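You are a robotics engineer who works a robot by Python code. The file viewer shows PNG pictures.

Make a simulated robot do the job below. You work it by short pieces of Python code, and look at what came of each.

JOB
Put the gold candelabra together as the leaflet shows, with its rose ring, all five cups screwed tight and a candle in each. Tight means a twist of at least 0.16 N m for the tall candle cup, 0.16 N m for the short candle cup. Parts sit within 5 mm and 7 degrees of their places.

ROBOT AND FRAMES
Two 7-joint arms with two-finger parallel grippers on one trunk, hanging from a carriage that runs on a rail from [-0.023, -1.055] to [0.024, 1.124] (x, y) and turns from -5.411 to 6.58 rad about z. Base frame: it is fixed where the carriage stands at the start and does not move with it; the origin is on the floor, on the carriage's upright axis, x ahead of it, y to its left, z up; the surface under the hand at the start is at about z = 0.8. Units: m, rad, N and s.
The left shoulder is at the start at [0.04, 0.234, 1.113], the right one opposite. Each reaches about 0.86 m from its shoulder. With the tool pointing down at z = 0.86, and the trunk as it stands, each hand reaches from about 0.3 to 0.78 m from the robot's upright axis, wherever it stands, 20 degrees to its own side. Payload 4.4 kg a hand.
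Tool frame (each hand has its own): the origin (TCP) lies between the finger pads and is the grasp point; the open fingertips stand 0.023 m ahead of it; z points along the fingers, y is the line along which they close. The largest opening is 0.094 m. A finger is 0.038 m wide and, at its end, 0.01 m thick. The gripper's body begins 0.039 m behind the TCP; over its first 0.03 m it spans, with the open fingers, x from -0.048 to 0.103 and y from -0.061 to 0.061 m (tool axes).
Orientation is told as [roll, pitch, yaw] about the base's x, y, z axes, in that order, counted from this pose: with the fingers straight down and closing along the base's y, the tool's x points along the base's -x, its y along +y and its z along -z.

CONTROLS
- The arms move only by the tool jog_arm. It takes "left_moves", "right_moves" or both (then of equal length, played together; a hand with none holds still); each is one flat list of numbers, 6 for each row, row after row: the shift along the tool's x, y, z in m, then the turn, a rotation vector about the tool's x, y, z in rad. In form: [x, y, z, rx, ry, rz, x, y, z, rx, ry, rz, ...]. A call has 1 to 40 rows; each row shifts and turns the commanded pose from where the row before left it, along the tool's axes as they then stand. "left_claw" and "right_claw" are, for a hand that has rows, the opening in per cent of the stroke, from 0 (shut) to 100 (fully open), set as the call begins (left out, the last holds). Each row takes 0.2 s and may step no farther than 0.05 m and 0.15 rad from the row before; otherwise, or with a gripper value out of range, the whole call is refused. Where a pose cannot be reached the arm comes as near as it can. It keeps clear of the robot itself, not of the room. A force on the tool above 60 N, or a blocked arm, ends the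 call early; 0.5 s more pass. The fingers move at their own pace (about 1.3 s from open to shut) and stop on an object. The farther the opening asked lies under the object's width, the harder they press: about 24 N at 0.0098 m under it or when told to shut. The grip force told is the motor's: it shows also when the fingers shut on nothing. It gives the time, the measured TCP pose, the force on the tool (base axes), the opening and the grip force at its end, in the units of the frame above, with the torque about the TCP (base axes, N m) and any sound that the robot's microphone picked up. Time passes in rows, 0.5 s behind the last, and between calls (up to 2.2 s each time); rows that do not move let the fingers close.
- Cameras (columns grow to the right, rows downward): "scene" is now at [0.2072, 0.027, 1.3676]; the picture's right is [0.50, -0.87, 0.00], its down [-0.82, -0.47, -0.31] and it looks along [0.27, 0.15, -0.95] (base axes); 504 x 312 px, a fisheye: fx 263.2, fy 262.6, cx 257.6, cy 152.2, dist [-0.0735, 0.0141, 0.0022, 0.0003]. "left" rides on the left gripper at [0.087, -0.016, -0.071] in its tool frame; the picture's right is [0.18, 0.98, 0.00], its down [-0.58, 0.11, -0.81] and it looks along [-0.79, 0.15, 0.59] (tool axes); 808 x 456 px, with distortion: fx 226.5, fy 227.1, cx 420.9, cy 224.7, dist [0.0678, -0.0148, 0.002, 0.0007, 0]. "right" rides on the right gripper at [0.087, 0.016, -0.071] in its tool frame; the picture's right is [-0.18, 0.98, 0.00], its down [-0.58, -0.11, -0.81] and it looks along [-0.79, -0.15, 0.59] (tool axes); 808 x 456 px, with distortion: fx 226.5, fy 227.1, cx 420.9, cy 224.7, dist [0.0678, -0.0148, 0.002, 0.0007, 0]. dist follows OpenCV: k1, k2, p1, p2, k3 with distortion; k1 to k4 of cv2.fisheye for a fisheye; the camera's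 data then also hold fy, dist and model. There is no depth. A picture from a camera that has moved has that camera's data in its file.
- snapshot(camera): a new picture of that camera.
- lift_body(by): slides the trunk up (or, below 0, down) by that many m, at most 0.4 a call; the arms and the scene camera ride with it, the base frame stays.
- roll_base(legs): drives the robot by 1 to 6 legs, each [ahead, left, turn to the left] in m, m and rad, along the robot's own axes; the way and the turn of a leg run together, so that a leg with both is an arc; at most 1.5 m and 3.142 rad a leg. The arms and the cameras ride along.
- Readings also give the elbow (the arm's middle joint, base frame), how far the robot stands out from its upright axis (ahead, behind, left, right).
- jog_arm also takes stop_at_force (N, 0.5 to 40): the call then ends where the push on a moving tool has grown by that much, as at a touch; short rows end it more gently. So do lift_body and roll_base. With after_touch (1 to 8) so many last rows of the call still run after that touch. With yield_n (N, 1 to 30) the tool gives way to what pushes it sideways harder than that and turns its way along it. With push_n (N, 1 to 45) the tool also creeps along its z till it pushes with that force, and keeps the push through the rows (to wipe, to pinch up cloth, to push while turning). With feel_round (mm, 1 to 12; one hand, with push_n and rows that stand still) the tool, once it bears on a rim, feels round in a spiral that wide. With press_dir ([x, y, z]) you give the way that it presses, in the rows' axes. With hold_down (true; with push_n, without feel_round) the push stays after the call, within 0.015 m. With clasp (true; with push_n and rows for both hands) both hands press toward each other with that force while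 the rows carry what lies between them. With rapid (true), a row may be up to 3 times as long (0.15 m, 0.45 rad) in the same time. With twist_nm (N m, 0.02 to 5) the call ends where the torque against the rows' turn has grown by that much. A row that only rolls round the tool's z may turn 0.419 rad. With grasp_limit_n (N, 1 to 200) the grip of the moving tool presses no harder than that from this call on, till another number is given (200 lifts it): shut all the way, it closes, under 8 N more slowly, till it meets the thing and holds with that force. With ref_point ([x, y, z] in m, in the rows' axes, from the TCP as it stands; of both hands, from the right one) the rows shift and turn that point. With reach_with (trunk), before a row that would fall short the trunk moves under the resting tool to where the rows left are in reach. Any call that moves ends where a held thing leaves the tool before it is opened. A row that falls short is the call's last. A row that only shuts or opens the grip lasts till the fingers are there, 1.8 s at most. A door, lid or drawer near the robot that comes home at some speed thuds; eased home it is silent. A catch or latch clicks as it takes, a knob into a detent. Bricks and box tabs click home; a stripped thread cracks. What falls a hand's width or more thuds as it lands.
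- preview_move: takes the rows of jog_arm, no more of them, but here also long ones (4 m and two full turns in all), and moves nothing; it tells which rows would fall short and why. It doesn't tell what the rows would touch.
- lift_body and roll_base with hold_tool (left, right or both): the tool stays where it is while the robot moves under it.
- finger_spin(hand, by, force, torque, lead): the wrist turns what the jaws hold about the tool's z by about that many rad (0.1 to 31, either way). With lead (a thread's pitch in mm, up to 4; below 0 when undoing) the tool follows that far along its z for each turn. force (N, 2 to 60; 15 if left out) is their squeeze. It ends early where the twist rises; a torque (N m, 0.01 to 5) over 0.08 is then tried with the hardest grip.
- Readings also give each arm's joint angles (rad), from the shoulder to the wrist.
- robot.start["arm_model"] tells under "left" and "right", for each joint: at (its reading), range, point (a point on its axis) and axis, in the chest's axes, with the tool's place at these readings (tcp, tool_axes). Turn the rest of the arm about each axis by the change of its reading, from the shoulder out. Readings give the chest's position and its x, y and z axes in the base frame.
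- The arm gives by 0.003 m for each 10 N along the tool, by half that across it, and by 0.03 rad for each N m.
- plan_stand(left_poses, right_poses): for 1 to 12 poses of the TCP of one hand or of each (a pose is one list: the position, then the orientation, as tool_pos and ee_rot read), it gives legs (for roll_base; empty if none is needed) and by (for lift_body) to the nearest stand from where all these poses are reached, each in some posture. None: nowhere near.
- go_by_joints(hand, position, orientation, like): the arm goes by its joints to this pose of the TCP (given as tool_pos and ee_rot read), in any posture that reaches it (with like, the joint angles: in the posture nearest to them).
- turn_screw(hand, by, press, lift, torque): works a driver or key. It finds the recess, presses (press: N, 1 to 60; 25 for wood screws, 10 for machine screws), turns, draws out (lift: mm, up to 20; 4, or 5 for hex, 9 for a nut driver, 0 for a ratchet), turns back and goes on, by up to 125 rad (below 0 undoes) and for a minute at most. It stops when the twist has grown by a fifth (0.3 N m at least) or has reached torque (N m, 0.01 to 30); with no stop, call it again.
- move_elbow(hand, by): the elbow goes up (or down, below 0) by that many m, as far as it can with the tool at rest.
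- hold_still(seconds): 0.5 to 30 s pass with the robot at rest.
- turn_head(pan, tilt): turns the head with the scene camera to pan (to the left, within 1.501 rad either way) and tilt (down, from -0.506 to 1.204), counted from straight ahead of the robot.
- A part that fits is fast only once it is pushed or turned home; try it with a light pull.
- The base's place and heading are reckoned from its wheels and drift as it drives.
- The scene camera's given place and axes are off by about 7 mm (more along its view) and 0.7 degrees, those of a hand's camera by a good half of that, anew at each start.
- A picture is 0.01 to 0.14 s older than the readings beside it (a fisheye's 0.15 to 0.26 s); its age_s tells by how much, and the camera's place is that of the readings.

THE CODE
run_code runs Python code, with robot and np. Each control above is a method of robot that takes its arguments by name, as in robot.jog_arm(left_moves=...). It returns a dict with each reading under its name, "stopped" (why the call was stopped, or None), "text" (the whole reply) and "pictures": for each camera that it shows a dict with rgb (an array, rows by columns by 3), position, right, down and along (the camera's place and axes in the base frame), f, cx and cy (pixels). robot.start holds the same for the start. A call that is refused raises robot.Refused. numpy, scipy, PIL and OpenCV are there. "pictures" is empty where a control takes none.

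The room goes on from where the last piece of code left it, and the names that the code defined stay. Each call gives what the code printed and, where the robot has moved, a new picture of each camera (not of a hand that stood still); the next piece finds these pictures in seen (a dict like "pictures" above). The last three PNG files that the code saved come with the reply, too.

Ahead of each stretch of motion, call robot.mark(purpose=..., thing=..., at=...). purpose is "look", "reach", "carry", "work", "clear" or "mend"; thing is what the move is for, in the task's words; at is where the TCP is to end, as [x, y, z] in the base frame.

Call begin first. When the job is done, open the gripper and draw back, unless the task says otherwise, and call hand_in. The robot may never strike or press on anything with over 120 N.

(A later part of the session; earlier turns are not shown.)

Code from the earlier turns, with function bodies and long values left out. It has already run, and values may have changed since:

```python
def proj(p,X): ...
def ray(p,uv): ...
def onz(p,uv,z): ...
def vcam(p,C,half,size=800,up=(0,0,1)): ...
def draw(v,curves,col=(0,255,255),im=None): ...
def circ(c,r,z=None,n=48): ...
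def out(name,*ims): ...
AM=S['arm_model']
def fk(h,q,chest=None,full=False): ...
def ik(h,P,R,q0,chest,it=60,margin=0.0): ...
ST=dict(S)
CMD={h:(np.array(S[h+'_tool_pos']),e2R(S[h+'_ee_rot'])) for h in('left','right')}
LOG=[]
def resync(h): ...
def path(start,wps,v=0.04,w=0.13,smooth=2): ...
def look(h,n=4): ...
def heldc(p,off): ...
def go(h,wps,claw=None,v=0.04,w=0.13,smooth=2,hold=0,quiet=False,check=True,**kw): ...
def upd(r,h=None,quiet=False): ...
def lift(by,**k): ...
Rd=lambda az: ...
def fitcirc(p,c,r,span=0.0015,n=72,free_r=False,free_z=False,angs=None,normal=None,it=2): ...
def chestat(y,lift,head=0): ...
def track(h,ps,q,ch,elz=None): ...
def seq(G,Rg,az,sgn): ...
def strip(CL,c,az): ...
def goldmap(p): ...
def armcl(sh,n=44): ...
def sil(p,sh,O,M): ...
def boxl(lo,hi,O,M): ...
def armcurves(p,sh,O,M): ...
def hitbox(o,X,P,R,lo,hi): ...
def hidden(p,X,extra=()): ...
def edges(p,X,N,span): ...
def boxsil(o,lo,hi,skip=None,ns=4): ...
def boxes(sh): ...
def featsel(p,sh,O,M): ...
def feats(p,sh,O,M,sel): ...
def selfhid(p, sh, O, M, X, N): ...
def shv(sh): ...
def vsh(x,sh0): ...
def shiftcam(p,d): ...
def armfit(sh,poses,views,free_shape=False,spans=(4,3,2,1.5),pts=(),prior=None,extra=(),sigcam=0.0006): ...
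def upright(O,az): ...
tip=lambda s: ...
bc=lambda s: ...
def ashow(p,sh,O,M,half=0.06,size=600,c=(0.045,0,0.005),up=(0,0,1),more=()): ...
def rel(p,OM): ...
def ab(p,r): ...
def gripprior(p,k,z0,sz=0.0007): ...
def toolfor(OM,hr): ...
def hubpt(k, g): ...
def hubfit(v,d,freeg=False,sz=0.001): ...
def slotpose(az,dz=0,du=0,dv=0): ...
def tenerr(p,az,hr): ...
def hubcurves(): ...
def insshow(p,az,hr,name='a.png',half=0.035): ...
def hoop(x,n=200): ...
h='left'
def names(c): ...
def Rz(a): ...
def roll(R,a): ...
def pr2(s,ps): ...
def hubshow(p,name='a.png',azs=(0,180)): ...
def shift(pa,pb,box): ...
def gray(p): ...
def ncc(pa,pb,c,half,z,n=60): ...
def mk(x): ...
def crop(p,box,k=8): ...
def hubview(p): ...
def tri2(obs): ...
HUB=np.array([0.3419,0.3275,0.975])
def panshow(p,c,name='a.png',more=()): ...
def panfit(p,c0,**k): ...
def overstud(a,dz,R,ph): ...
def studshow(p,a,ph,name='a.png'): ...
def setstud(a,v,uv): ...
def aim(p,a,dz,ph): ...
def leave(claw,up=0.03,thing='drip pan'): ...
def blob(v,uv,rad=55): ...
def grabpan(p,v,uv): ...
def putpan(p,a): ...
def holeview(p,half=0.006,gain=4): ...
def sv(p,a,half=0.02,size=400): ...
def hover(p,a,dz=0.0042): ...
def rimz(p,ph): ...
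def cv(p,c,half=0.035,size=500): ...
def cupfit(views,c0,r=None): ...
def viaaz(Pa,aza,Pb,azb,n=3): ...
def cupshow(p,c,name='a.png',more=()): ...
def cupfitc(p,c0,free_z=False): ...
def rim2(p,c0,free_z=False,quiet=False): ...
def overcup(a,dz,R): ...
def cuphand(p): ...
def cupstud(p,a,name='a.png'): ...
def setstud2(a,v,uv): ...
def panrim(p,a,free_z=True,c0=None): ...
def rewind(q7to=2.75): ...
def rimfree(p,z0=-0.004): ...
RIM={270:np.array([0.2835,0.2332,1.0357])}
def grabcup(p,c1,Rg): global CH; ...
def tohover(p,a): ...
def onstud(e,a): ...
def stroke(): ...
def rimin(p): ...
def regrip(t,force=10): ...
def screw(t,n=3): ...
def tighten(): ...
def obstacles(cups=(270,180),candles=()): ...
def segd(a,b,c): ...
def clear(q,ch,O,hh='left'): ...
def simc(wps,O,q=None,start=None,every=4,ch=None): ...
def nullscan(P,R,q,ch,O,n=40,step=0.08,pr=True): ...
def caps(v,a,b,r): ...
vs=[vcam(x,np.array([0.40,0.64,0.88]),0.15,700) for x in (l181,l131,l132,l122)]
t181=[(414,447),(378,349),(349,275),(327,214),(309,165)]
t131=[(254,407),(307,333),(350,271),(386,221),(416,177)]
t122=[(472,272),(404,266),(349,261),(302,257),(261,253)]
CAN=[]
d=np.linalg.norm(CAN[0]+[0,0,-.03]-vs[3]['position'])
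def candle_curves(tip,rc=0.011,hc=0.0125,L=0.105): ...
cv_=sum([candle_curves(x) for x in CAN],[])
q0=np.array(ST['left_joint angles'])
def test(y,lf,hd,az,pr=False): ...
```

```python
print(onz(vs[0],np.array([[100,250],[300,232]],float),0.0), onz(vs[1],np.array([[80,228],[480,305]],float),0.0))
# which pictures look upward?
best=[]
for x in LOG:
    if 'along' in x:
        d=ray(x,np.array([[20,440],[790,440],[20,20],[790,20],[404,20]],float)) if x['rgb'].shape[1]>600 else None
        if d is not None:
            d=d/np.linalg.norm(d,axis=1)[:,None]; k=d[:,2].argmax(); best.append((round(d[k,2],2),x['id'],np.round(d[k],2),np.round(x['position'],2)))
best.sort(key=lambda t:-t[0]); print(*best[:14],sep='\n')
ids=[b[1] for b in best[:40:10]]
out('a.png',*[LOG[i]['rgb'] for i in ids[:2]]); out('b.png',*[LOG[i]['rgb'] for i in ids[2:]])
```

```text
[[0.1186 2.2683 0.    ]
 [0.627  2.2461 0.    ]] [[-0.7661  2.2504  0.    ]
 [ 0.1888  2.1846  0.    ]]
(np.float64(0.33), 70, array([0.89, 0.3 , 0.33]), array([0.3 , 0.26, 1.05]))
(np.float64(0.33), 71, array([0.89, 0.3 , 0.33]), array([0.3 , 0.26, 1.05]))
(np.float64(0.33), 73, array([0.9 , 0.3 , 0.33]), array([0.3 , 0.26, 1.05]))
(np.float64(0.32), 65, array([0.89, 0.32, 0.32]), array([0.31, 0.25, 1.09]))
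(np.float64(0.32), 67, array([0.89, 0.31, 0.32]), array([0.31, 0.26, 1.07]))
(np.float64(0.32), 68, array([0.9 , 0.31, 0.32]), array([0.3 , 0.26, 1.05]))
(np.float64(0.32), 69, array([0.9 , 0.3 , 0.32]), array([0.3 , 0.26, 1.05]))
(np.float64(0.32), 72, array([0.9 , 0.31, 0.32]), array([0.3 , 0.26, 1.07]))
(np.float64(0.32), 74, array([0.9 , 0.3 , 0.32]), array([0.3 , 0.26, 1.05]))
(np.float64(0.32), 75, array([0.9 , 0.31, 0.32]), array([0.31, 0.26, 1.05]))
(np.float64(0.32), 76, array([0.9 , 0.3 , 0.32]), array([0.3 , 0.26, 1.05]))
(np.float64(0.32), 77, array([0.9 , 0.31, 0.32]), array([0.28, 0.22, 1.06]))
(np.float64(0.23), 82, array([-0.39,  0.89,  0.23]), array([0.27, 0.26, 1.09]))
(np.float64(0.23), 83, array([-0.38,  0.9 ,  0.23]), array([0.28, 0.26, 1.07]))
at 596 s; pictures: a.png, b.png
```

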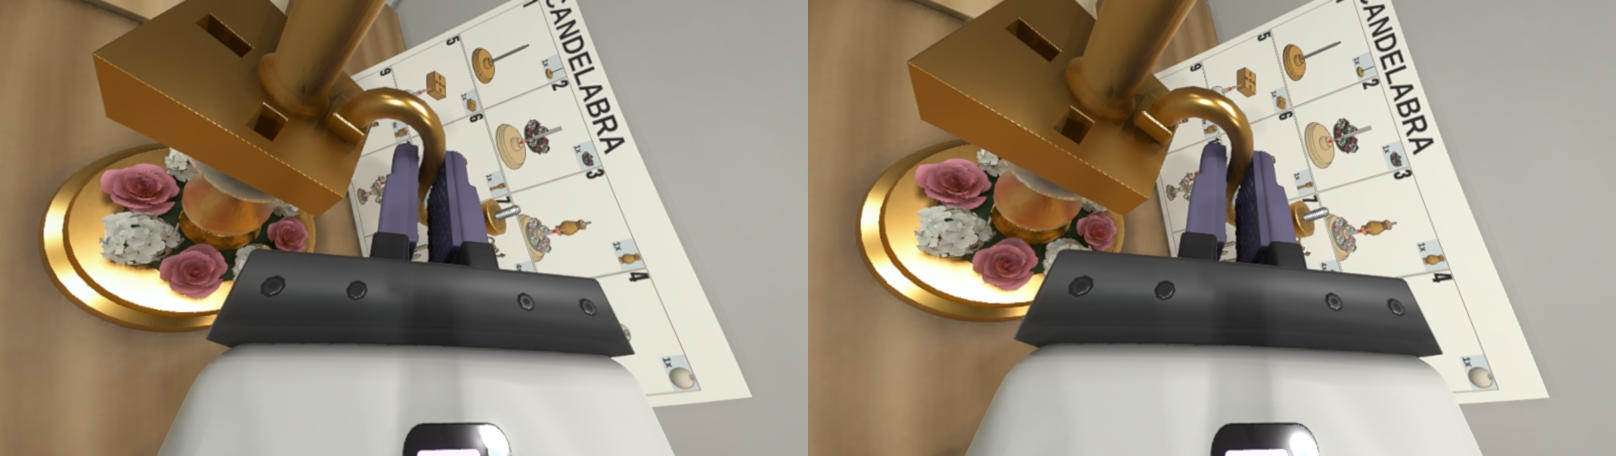

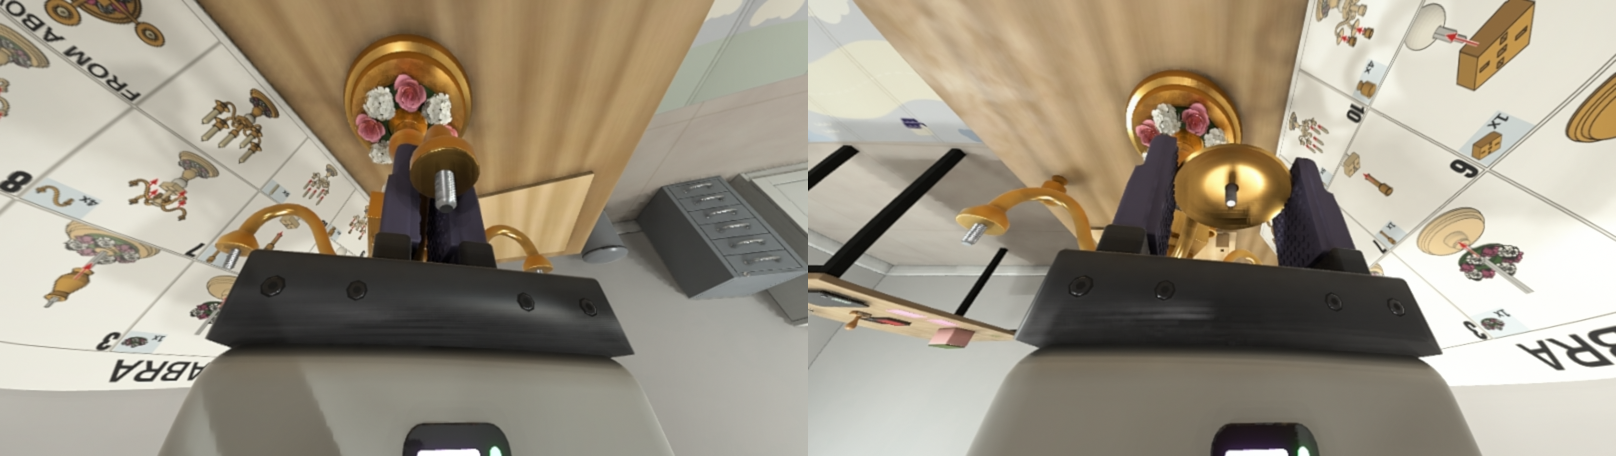

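```python
Pa,Ra=CMD[h]; az0=np.degrees(np.arctan2(Ra[1,0],Ra[0,0]))%360; print(az0)
robot.mark(purpose='clear',thing='short candle cup',at=list(map(float,Pa+[0,0,0.04])))
go(h,[(Pa+[0,0,0.04],Rd(az0),0.018)],smooth=0)
robot.mark(purpose='reach',thing='candle',at=list(map(float,CAN[0]+[0,0,0.035])))
lift(1.532-ST['chest position'][2])
x,y,th=ST['robot x, y, heading']; D=np.array([0.0216,1.0])*(0.22-y); c_,s_=np.cos(th/2),np.sin(th/2)
leg=[float(c_*D[0]+s_*D[1]),float(-s_*D[0]+c_*D[1]),float(-th)]; print(leg)
r=upd(robot.roll_base(legs=[leg])); resync('left'); resync('right')
print(ST['robot x, y, heading'],ST['chest position'])
```

```text
211.3980871731691
t 597.1  chest z 1.2631
  left [0.3976, 0.4241, 1.0739] [-0.001, -0.001, 0.545] F [-0.4, 0.0, 0.9] T [0.02, 0.02, 0.01] w 0.0449 0.1 q [ 1.11  0.89 -0.43  0.72  0.78 -1.81 -0.1 ]
  err [-1.2  2.1 -0.2] [-0.0003 -0.0014 -0.003 ]
t 600.7  chest z 1.5306
  left [0.3983, 0.4248, 1.3415] [0.0, 0.002, 0.548] F [0.3, -0.2, -0.7] T [-0.02, 0.02, 0.05] w 0.0449 0.0 q [ 1.11  0.89 -0.44  0.72  0.79 -1.81 -0.1 ]
  right [0.4548, -0.5074, 1.51] [-0.001, 0.001, 0.206] F [-0.3, -0.6, 0.2] T [-0.02, -0.03, -0.03] w 0.0939 0.0 q [ 1.75  0.97 -1.36  2.1   1.85 -1.83  1.17]
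left err [-0.5  2.8 -1.5]
right err [-0.4 -1.5 -0.8]
[0.07064167875169117, 0.5640259973815226, -0.206]
t 604.2  chest z 1.5326
  left [0.559, 0.9034, 1.3408] [-0.001, 0.002, 0.338] F [-0.4, 0.5, -0.1] T [0.04, 0.03, -0.03] w 0.0449 0.2 q [ 1.11  0.89 -0.44  0.72  0.79 -1.81 -0.1 ]
  right [0.4254, -0.0207, 1.5115] [0.0, 0.0, 0.002] F [-0.5, 1.0, 0.0] T [-0.02, 0.03, 0.02] w 0.0939 0.0 q [ 1.76  0.97 -1.36  2.1   1.85 -1.83  1.17]
[0.006, 0.2256, 0.003] [0.0052, 0.2296, 1.5326]
at 604 s; pictures: scene, right, left
```

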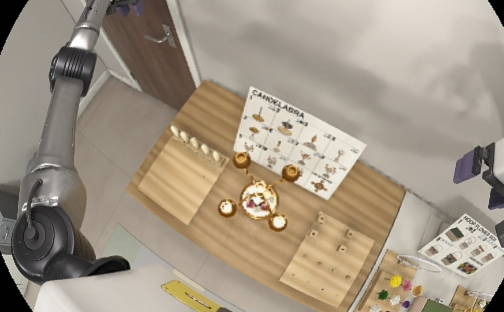

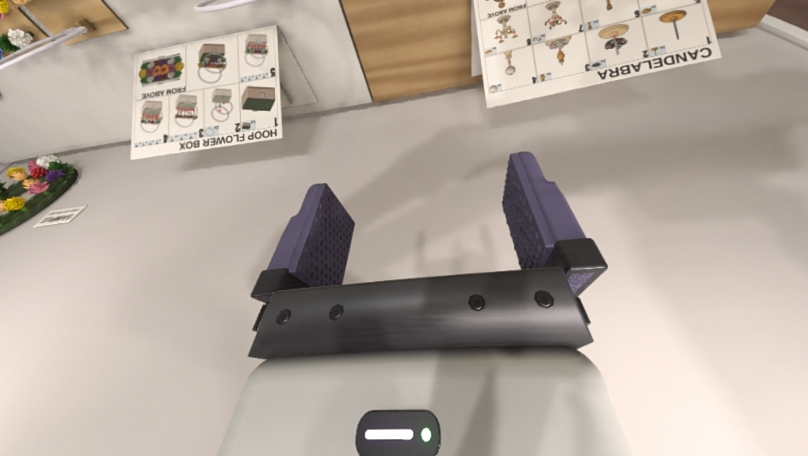

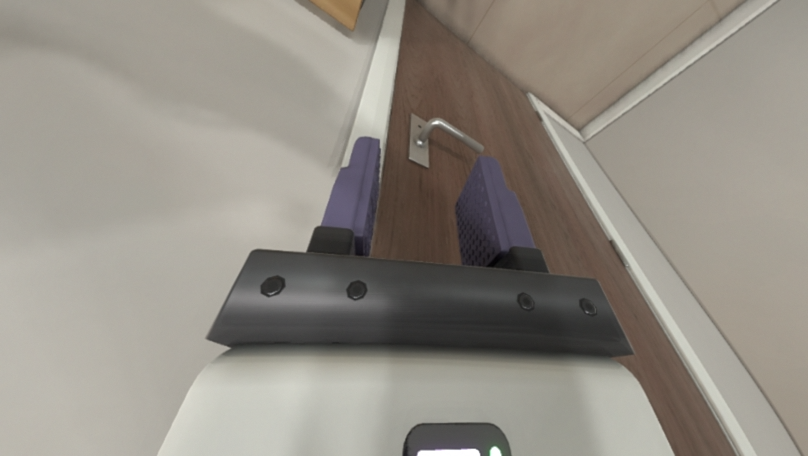

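```python
s=look('scene')
v=vcam(s,np.array([0.37,0.48,0.95]),0.3,1000,up=(1,0,0))
out('a.png',draw(v,[circ(RIM[k],0.0158,RIM[k][2]) for k in RIM]+[x[None] for x in CAN]))
r=upd(robot.preview_move(left_moves=[0]*6)) if False else None
O=obstacles(cups=(0,90,180,270))
Rk=Rd(105)
W=[(np.array([0.43,0.66,1.10]),Rd(130),0.045),(np.array([0.40,0.555,1.0]),Rk,0.035),(np.r_[CAN[0][:2],0.965]+[.001,.002,0],Rk,0.018)]
print(CMD[h][0],np.degrees(np.arctan2(CMD[h][1][1,0],CMD[h][1][0,0])))
q1=simc(W,O)
Wn=[(np.r_[CAN[0][:2],0.898],Rk),(np.r_[CAN[0][:2],0.96],Rk),(np.array([0.40,0.55,1.10]),Rk),(np.array([0.42,0.47,1.165]),Rk),(np.array([0.436,0.30,1.15]),Rk),(np.array([0.436,0.27,1.14]),Rk),(np.array([0.436,0.27,1.10]),Rk)]
simc(Wn,O,q=q1,start=W[-1][:2],every=3)
```

```text
[0.559  0.9034 1.3408] -160.63402652457816
0 [0.5555 0.8967 1.3342] [ 1.05  0.91 -0.42  0.79  0.82 -1.82 -0.09] 0.0 elbow [0.27 0.75 1.44] 0.442 ('upper', 'cup180')
4 [0.505  0.8014 1.2399] [ 0.55  0.99 -0.32  1.36  1.02 -1.73 -0.18] 0.0 elbow [0.18 0.77 1.37] 0.426 ('upper', 'cup180')
8 [0.4509 0.6995 1.1391] [ 0.27  0.97 -0.41  1.65  0.99 -1.54 -0.39] 0.0 elbow [0.13 0.77 1.33] 0.29 ('wrist', 'cup90')
12 [0.4131 0.6007 1.0435] [ 0.21  0.85 -0.61  1.7   0.82 -1.4  -0.62] 0.0 elbow [0.12 0.73 1.28] 0.15 ('wrist', 'cup90')
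16 [0.3989 0.5443 0.9693] [ 0.21  0.71 -0.74  1.57  0.68 -1.29 -0.75] 0.0 elbow [0.13 0.69 1.25] 0.063 ('wrist', 'cup90')
17 [0.3987 0.5428 0.965 ] [ 0.21  0.7  -0.74  1.56  0.68 -1.28 -0.75] 0.0 elbow [0.13 0.69 1.24] 0.06 ('wrist', 'cup90')
worst (np.float64(0.059562505673835975), 'wrist', 'cup90', 17)
0 [0.3986 0.5425 0.9549] [ 0.21  0.68 -0.75  1.52  0.67 -1.26 -0.76] 0.0002 elbow [0.13 0.68 1.24] 0.056 ('wrist', 'cup90')
3 [0.3978 0.5411 0.9467] [ 0.21  0.67 -0.76  1.5   0.66 -1.24 -0.77] 0.0 elbow [0.13 0.68 1.24] 0.052 ('wrist', 'cup90')
6 [0.3994 0.5475 1.0622] [ 0.23  0.82 -0.68  1.83  0.78 -1.48 -0.66] 0.0 elbow [0.13 0.72 1.28] 0.123 ('wrist', 'cup90')
9 [0.4147 0.4904 1.1475] [ 0.37  0.75 -0.68  2.    0.82 -1.75 -0.52] 0.0 elbow [0.17 0.71 1.27] 0.173 ('wrist', 'cup90')
12 [0.4283 0.382  1.1572] [ 0.48  0.5  -0.8   1.95  0.72 -1.88 -0.38] 0.0 elbow [0.22 0.62 1.24] 0.176 ('wrist', 'tall')
15 [0.436  0.279  1.1321] [ 0.54  0.27 -0.93  1.77  0.61 -1.86 -0.3 ] 0.0 elbow [0.25 0.54 1.23] 0.148 ('wrist', 'cup0')
17 [0.436 0.27  1.1  ] [ 0.52  0.25 -0.96  1.69  0.57 -1.78 -0.32] 0.0002 elbow [0.24 0.53 1.22] 0.116 ('wrist', 'cup0')
worst (np.float64(0.042150868148894356), 'wrist', 'pan90', 2)
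at 604 s; pictures: a.png
```

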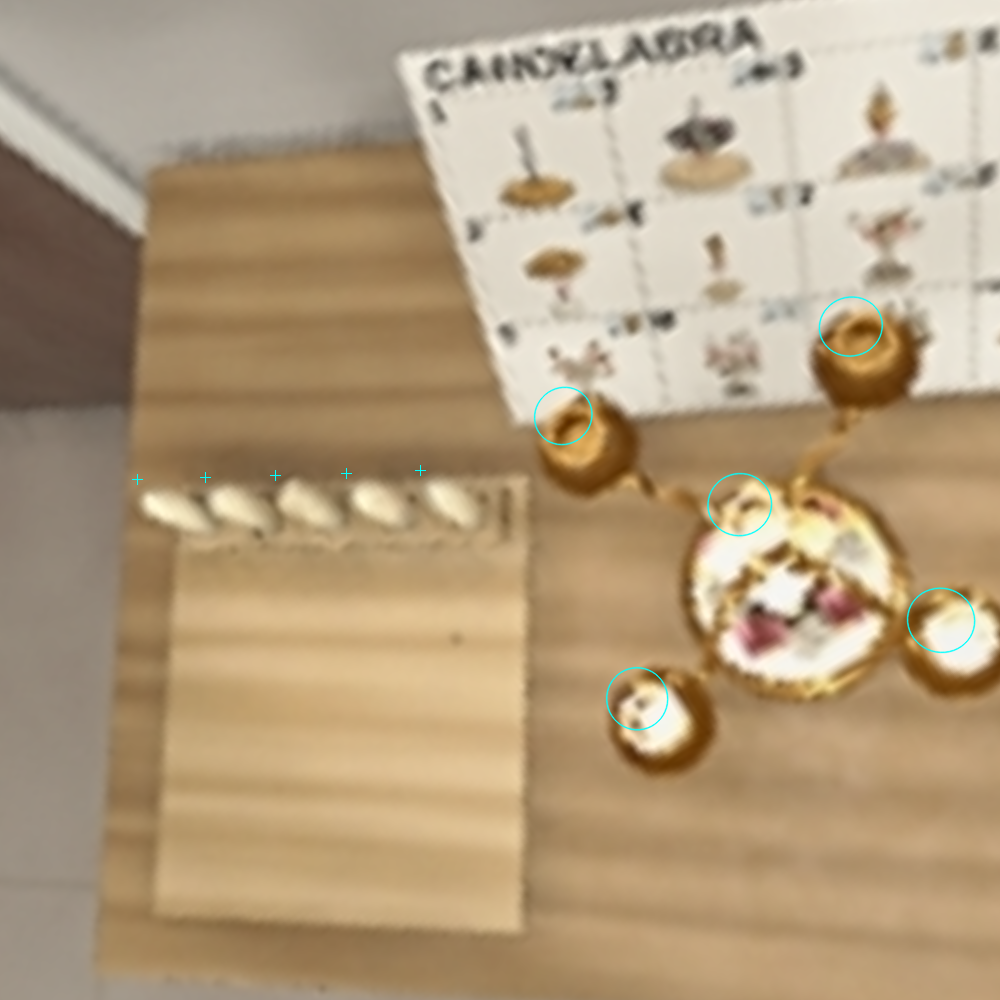

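```python
W[-1]=(np.r_[CAN[0][:2],0.968]+[-0.002,0.001,0],Rk,0.018)
robot.mark(purpose='reach',thing='candle',at=list(map(float,W[-1][0])))
r=go(h,W,w=0.145,hold=1)
p=look(h)
def ccurves(tip,rc=0.0108,hc=0.012): return [circ(tip,0.003,tip[2]),circ(tip,rc,tip[2]-hc),circ(tip,rc,0.832),np.array([tip,tip+[0,0,0.008]])]
v=vcam(p,CAN[0]+[0,0.02,-0.02],0.07,900)
out('a.png',draw(v,sum([ccurves(x) for x in CAN],[])))
```

```text
t 608.0  chest z 1.5326
  left [0.3995, 0.5424, 0.9682] [-0.002, 0.003, -1.308] F [0.2, 0.2, 0.0] T [0.01, 0.0, 0.0] w 0.0449 0.0 q [ 0.22  0.7  -0.75  1.57  0.68 -1.29 -0.74]
  err [3.8 0.6 0.2] [0.0024 0.0027 0.001 ]
left pic 183 tool-cmd [3.8 0.6 0.2] cam-cmd [ 3.  -0.5  1.2] fk-cmd [ 3.3 -0.4  0.4]
at 608 s; pictures: scene, left, a.png
```

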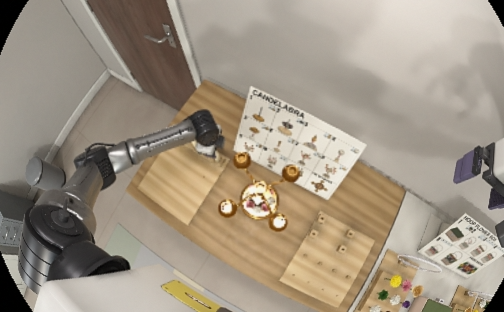

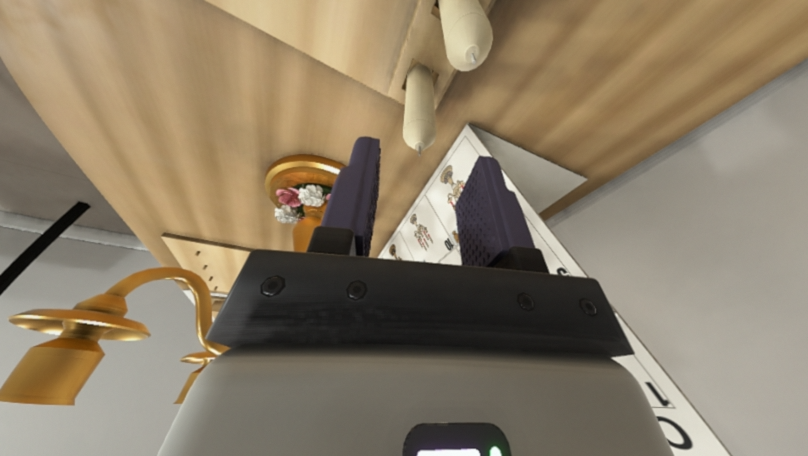

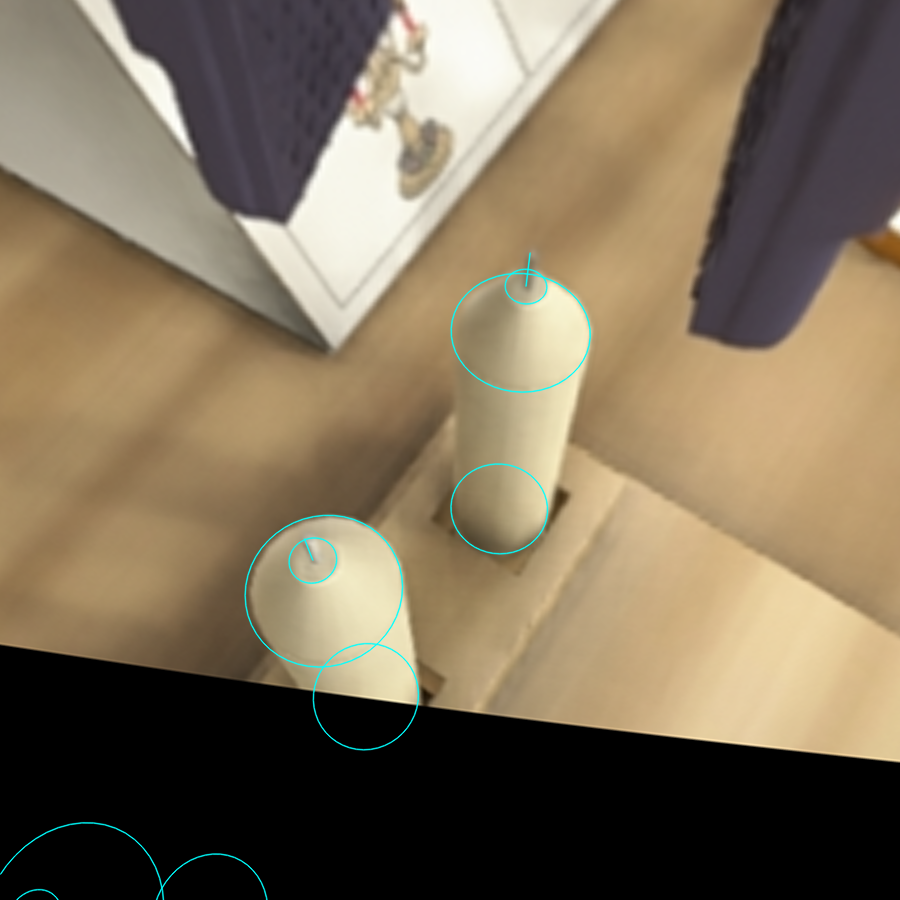

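```python
ZG=0.898
comp=CMD[h][0]-p['P']; comp[2]=0; print(comp)
G=np.r_[CAN[0][:2],ZG]
robot.mark(purpose='reach',thing='candle',at=list(map(float,G)))
r=go(h,[(G+comp+[0,0,0.045],Rk,0.02),(G+comp+[0,0,0.012],Rk,0.02),(G+comp,Rk,0.008)],claw=40,hold=1)
q=look(h); print(1000*q['R'].T@(CAN[0]-q['P']))
v=vcam(q,CAN[0]+[0,0.0,-0.03],0.055,900)
out('a.png',draw(v,sum([ccurves(x,0.0105) for x in CAN[:2]],[])))
```

```text
[-0.0034 -0.0001  0.    ]
t 609.8  chest z 1.5326
  left [0.3956, 0.5415, 0.8975] [-0.002, 0.003, -1.308] F [-0.3, 1.2, 1.5] T [0.02, 0.02, 0.0] w 0.0372 0.1 q [ 0.22  0.6  -0.79  1.31  0.65 -1.13 -0.82]
  err [ 1.3  0.7 -0.5] [0.0024 0.0027 0.001 ]
left pic 184 tool-cmd [ 1.3  0.7 -0.5] cam-cmd [ 2.9  0.1 -1. ] fk-cmd [ 2.1  0.  -1.1]
[ -0.6388   1.1296 -20.7029]
at 610 s; pictures: scene, left, a.png
```

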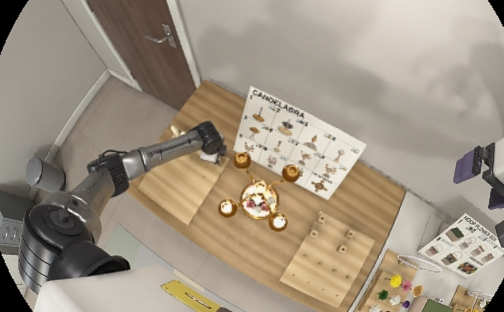

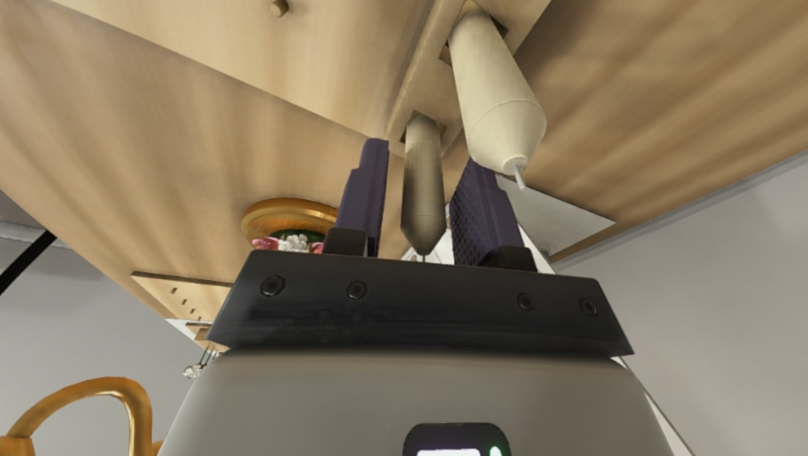

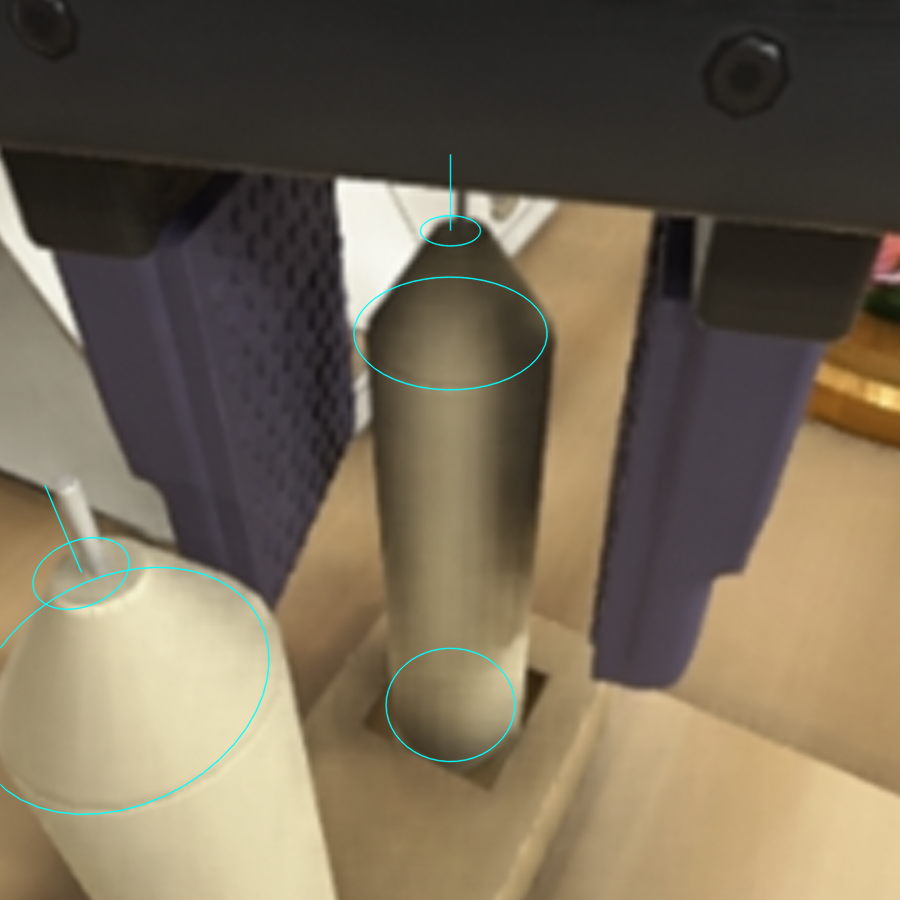

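```python
upd(robot.jog_arm(left_moves=[0]*6,left_claw=0,grasp_limit_n=15),h)
g0=look(h)
def held_curves(p,tip,foot,rc=0.0105,hc=0.012):
    R=p['R']; T_=p['P']+R@tip; F=p['P']+R@foot; u=(F-T_)/np.linalg.norm(F-T_); e1=np.cross(u,R[:,1]); e1/=np.linalg.norm(e1); e2=np.cross(u,e1); t=np.linspace(0,2*np.pi,73)[:,None]
    C=lambda c,r: c+r*(np.cos(t)*e1+np.sin(t)*e2)
    return [C(T_,0.0027),C(T_+hc*u,rc),C(F,rc)]
tip=np.array([-0.0006,0,-0.0205]); foot=tip+[0,0,0.086]
v=vcam(g0,heldc(g0,np.array([0,0,0.015])),0.055,900)
out('a.png',draw(v,held_curves(g0,tip,foot)))
```

```text
t 611.0  chest z 1.5326
  left [0.3959, 0.5429, 0.8963] [-0.001, 0.003, -1.308] F [0.0, 0.7, 0.4] T [0.0, -0.02, 0.0] w 0.0204 13.8 q [ 0.22  0.6  -0.79  1.31  0.65 -1.12 -0.82]
left pic 185 tool-cmd [ 1.6  2.1 -1.7] cam-cmd [ 1.7  0.6 -2.3] fk-cmd [ 1.4  0.4 -0.9]
at 611 s; pictures: scene, left, a.png
```

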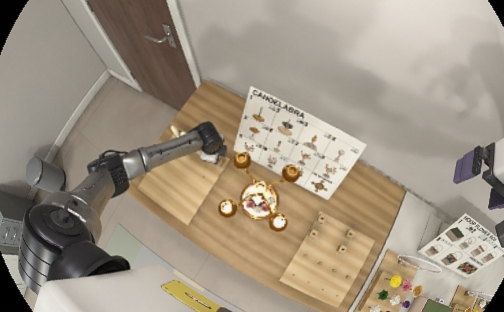

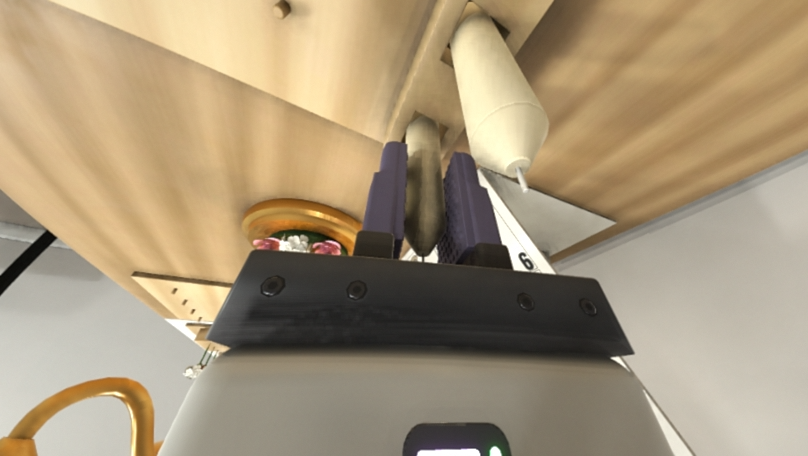

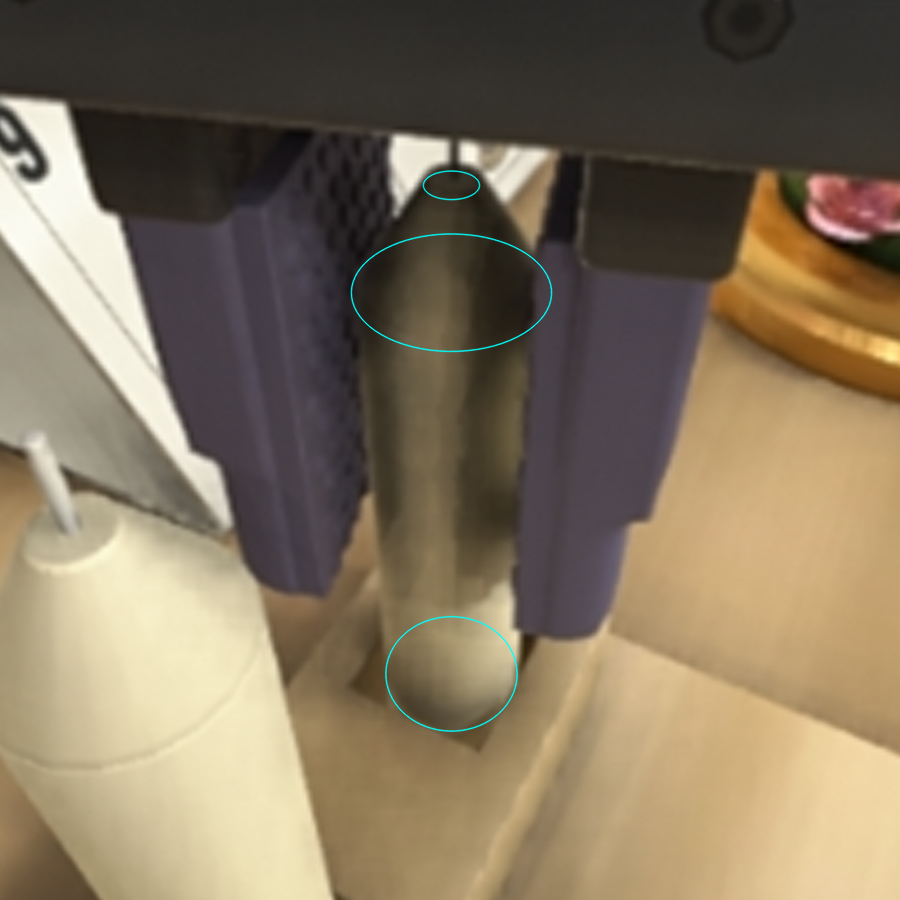

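```python
LC=0.088
def footclear(wps,cands=(),start=None):
    w=(9,)
    for P,R in path(start or CMD[h],wps,w=0.145):
        for k in RIM:
            d=np.hypot(*(P[:2]-RIM[k][:2])); top=RIM[k][2]+(0.095 if k in cands else 0)
            w=min(w,(round(max(d-0.029-0.0105,P[2]-LC-top),4),str(k)))
    return w
a=0; Pa,Ra=CMD[h]
Wc=[(Pa+[0,0,0.03],Ra,0.012),(Pa+[0,0,0.09],Ra,0.035),(np.array([0.405,0.525,1.12]),Rk,0.045),(np.array([0.425,0.44,1.16]),Rk,0.045),(np.array([0.436,0.32,1.155]),Rk,0.04),(RIM[a]+[0,0,LC+0.016]+[0,0.001,0],Rk,0.02)]
print(footclear(Wc)); simc(Wc,O,every=5)
robot.mark(purpose='carry',thing='candle',at=list(map(float,Wc[-1][0])))
r=go(h,Wc,w=0.145,hold=1)
p=look(h)
v=vcam(p,RIM[a]+[0,0,0.008],0.03,800); v2=vcam(p,heldc(p,np.array([0,0,0.03])),0.06,800)
tip=np.array([-0.0006,0,-0.0212]); foot=np.array([-0.0004,0,0.0865])
out('a.png',draw(v,held_curves(p,tip,foot)+[circ(RIM[a],0.0158,RIM[a][2]),circ(RIM[a],0.0121,RIM[a][2])]),draw(v2,held_curves(p,tip,foot)))
out('b.png',v,v2)
```

```text
(np.float64(0.016), '0')
0 [0.3943 0.5408 0.9011] [ 0.22  0.61 -0.79  1.33  0.65 -1.13 -0.81] 0.0 elbow [0.14 0.66 1.22] 0.038 ('wrist', 'pan90')
5 [0.3971 0.5367 1.0215] [ 0.22  0.77 -0.72  1.74  0.72 -1.41 -0.67] 0.0 elbow [0.13 0.71 1.26] 0.086 ('wrist', 'cup90')
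10 [0.427  0.4156 1.1581] [ 0.46  0.58 -0.77  1.98  0.76 -1.85 -0.41] 0.0 elbow [0.21 0.65 1.25] 0.175 ('wrist', 'cup90')
15 [0.4362 0.276  1.1417] [ 0.55  0.26 -0.93  1.78  0.62 -1.88 -0.29] 0.0 elbow [0.25 0.54 1.23] 0.151 ('elbow', 'cup90')
16 [0.4362 0.271  1.1401] [ 0.55  0.25 -0.93  1.77  0.61 -1.88 -0.29] 0.0 elbow [0.25 0.53 1.23] 0.15 ('elbow', 'cup90')
worst (np.float64(0.0375317884910917), 'wrist', 'pan90', 0)
t 614.9  chest z 1.5326
  left [0.4385, 0.272, 1.1422] [-0.001, 0.003, -1.308] F [0.3, 0.3, -0.7] T [-0.02, 0.0, 0.01] w 0.0204 13.3 q [ 0.66  0.31 -1.07  1.76  0.74 -1.8  -0.18]
  err [2.3 1.  2.1] [0.0026 0.0017 0.001 ]
left pic 186 tool-cmd [2.3 1.  2.1] cam-cmd [ 2.8 -1.2  2.2] fk-cmd [2.5 0.4 2.2]
at 615 s; pictures: scene, left, a.png, b.png
```

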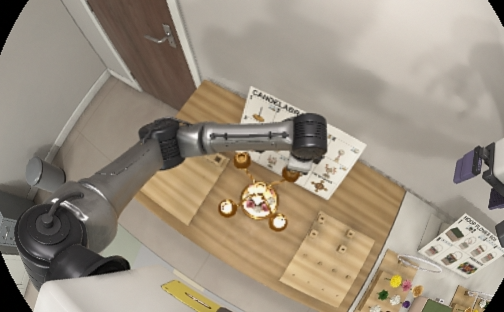

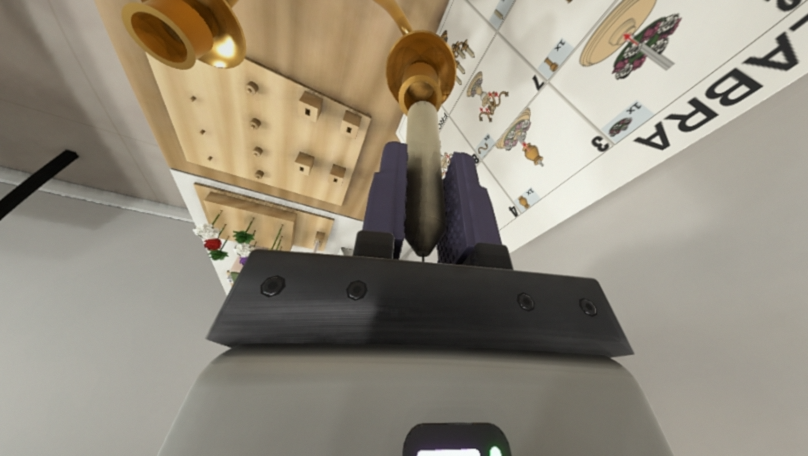

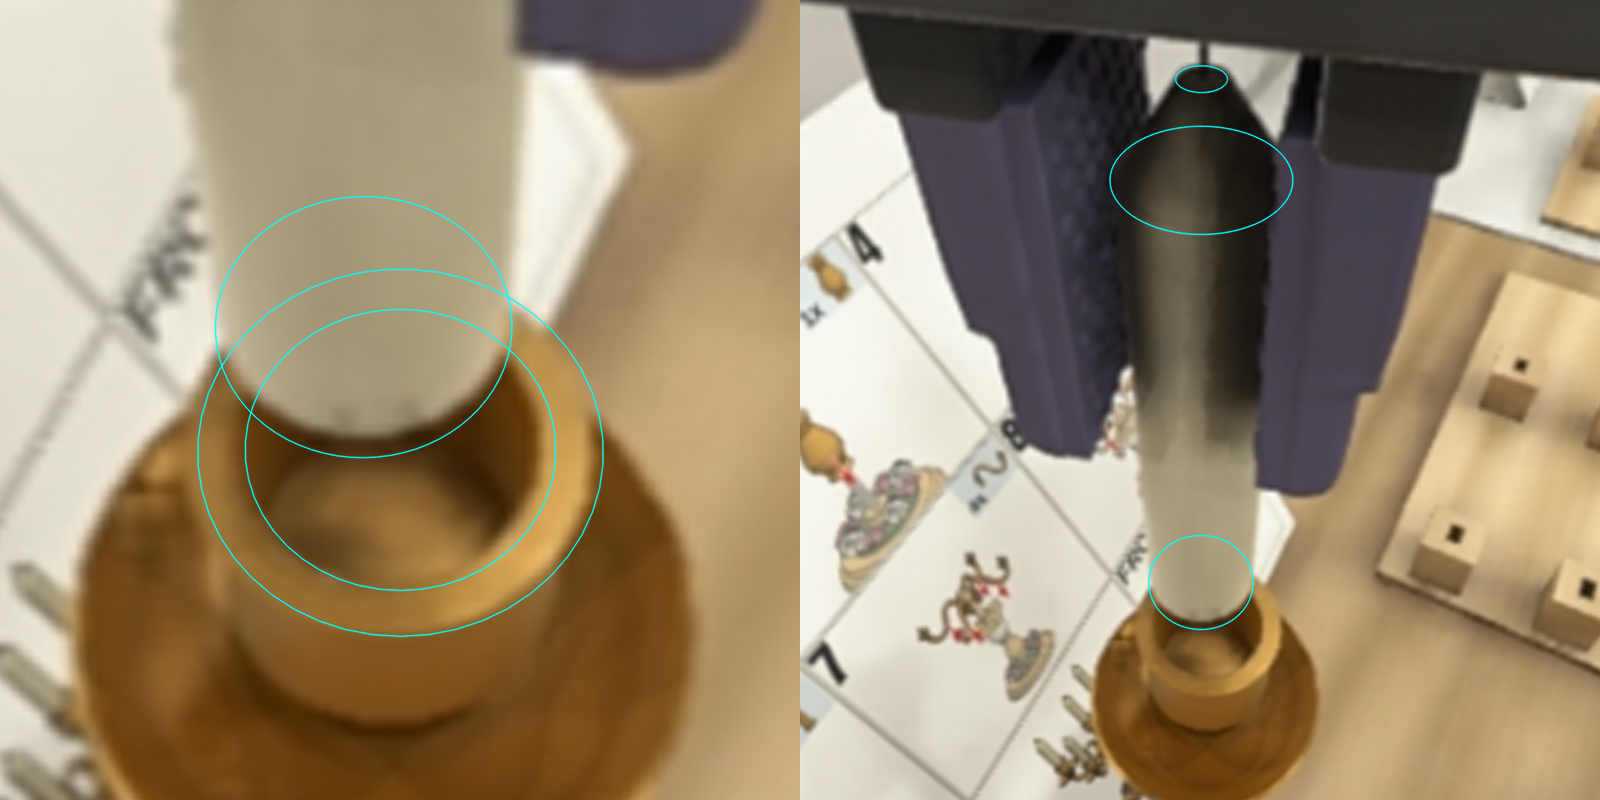

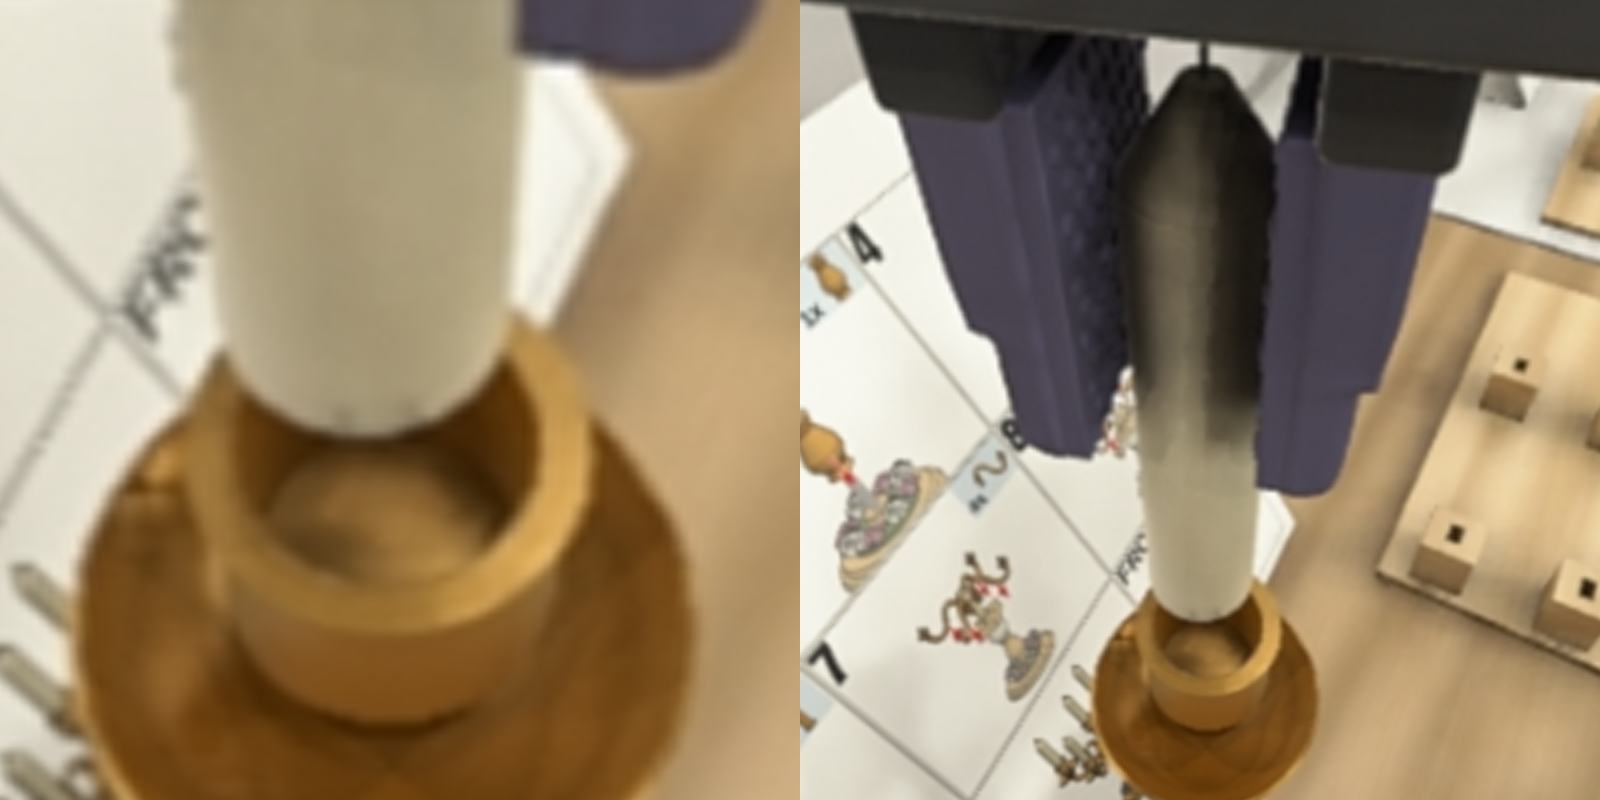

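```python
def cuprim(p,c0,free_z=False,arc=100):
    cc=p['position']-c0; az=np.degrees(np.arctan2(cc[1],cc[0])); A=az+np.arange(-arc,arc+1,4)
    a_,_,ea=fitcirc(p,c0,0.0121,span=0.002,it=3,free_z=free_z,angs=A)
    b_,_,eb=fitcirc(p,a_,0.0158,span=0.0013,it=2,free_z=free_z,angs=A)
    return a_,b_,ea,eb
def footfit(p,foot,rc=0.0105):
    F=heldc(p,foot); cc=p['position']-F; az=np.degrees(np.arctan2(cc[1],cc[0]))
    c,r,e=fitcirc(p,F,rc,span=0.002,it=3,angs=az+np.arange(-72,73,4)); return p['R'].T@(c-p['P']),e
print(cuprim(p,RIM[a])); print(cuprim(p,RIM[a],True))
for z in (0.0865,0.084,0.083,0.082): print(z,footfit(p,np.array([-0.001,0,z])))
print(shift(g0,p,(412,222,436,250)))
```

```text
(array([0.4375, 0.2699, 1.0361]), array([0.4372, 0.2703, 1.0361]), np.float64(0.06727061855008824), np.float64(0.08368740353802166))
(array([0.4375, 0.2698, 1.0356]), array([0.4366, 0.2717, 1.0401]), np.float64(0.0667846278130694), np.float64(0.050221136670783706))
0.0865 (array([-0.002 ,  0.0003,  0.0865]), np.float64(0.034426558263652915))
0.084 (array([-0.0009,  0.0001,  0.084 ]), np.float64(0.042660334717115056))
0.083 (array([-0.0004, -0.    ,  0.083 ]), np.float64(0.04230797257592539))
0.082 (array([ 0.    , -0.0001,  0.082 ]), np.float64(0.04470098555043808))
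[-0.14  0.16  0.97]
at 615 s; pictures: none, as the robot has not moved
```

```python
FT=np.array([-0.0005,0.0,0.0832])
def cerr(p,a,name='a.png',arc=100):
    a_,b_,ea,eb=cuprim(p,RIM[a],arc=arc); c=(a_+b_)/2; F=heldc(p,FT); e=c-F
    print('rim',np.round(a_,4),np.round(b_,4),round(ea,2),round(eb,2),'rim - foot mm',np.round(1000*e,1))
    v=vcam(p,c+[0,0,0.003],0.026,700)
    out(name,draw(v,held_curves(p,tip,FT)[2:]+[circ(c,0.0158,c[2]),circ(c,0.0121,c[2])]),v); return c,e
c,e=cerr(p,a); RIM[a]=c
Pa,Ra=CMD[h]
robot.mark(purpose='carry',thing='candle',at=list(map(float,c+[0,0,0.063])))
go(h,[(Pa+e+[0,0,0.010],Ra,0.008),(Pa+e+[0,0,0.0045],Ra,0.004)],hold=1)
q=look(h); c,e=cerr(q,a,arc=80)
```

```text
rim [0.4375 0.2699 1.0361] [0.4372 0.2703 1.0361] 0.07 0.08 rim - foot mm [ -1.4  -0.5 -22.9]
t 616.2  chest z 1.5326
  left [0.4376, 0.2688, 1.1232] [-0.001, 0.002, -1.308] F [0.2, -0.3, 2.2] T [-0.03, -0.06, 0.0] w 0.0204 13.9 q [ 0.64  0.3  -1.09  1.73  0.71 -1.76 -0.2 ]
  err [ 2.8 -1.7  1.5] [0.0017 0.0015 0.001 ]
left pic 187 tool-cmd [ 2.8 -1.7  1.5] cam-cmd [ 3.8 -1.8  1. ] fk-cmd [ 4.2 -1.5  1.9]
rim [0.4373 0.27   1.0361] [0.4372 0.2704 1.0361] 0.09 0.06 rim - foot mm [-1.   1.8 -3.6]
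at 616 s; pictures: scene, left, a.png
```

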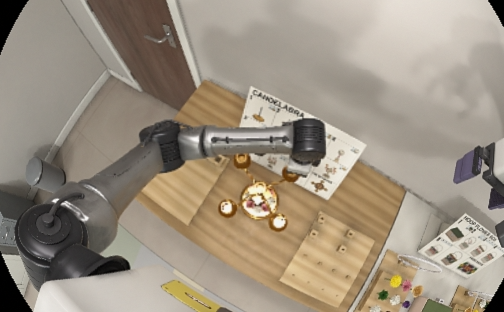

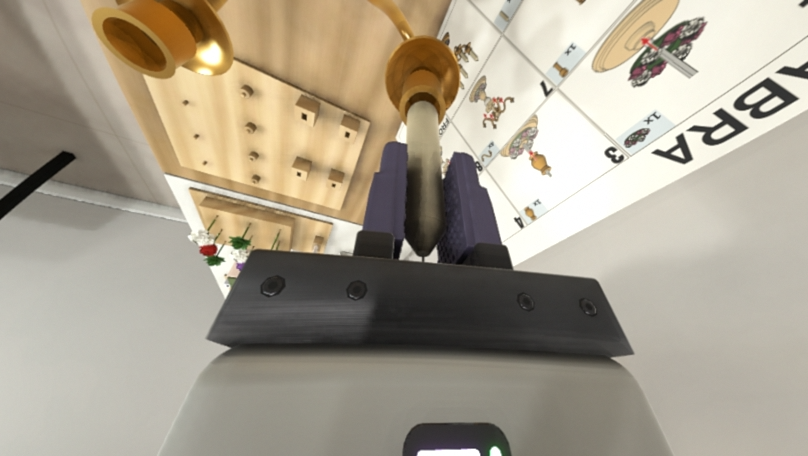

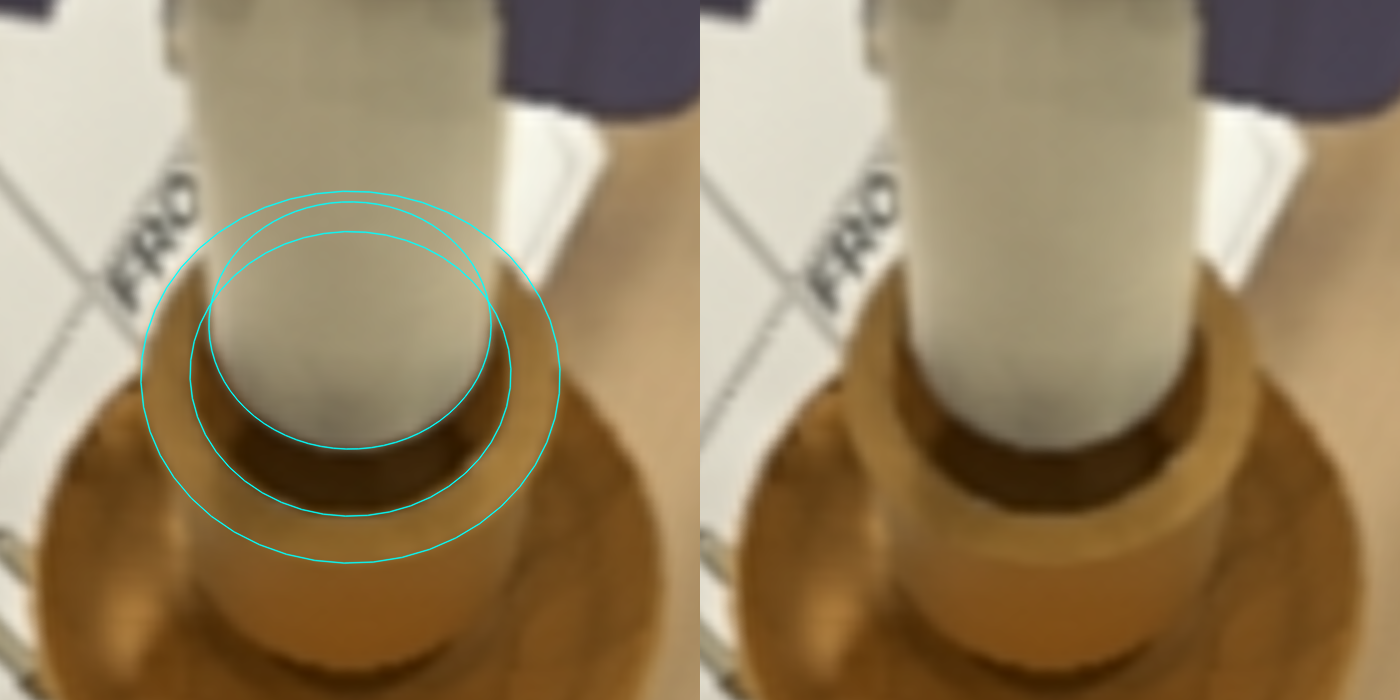

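```python
r=robot.hold_still(seconds=0.6); print({k:r[k] for k in r if 'force' in k})
print(footfit(q,FT), shift(p,q,(412,222,436,250)))
```

```text
{'left_ft_force': [0.9, -1.0, 2.0], 'left_mean force': [0.05, -0.15, 2.89], 'left_gripper_force': 13.5, 'right_ft_force': [-0.2, 0.3, 0.4], 'right_mean force': [0.14, -0.5, -0.01], 'right_gripper_force': 0.0}
(array([-0.0006, -0.    ,  0.0832]), np.float64(0.07396170143411672)) [ 0.06 -0.01  0.99]
at 617 s; pictures: scene
```

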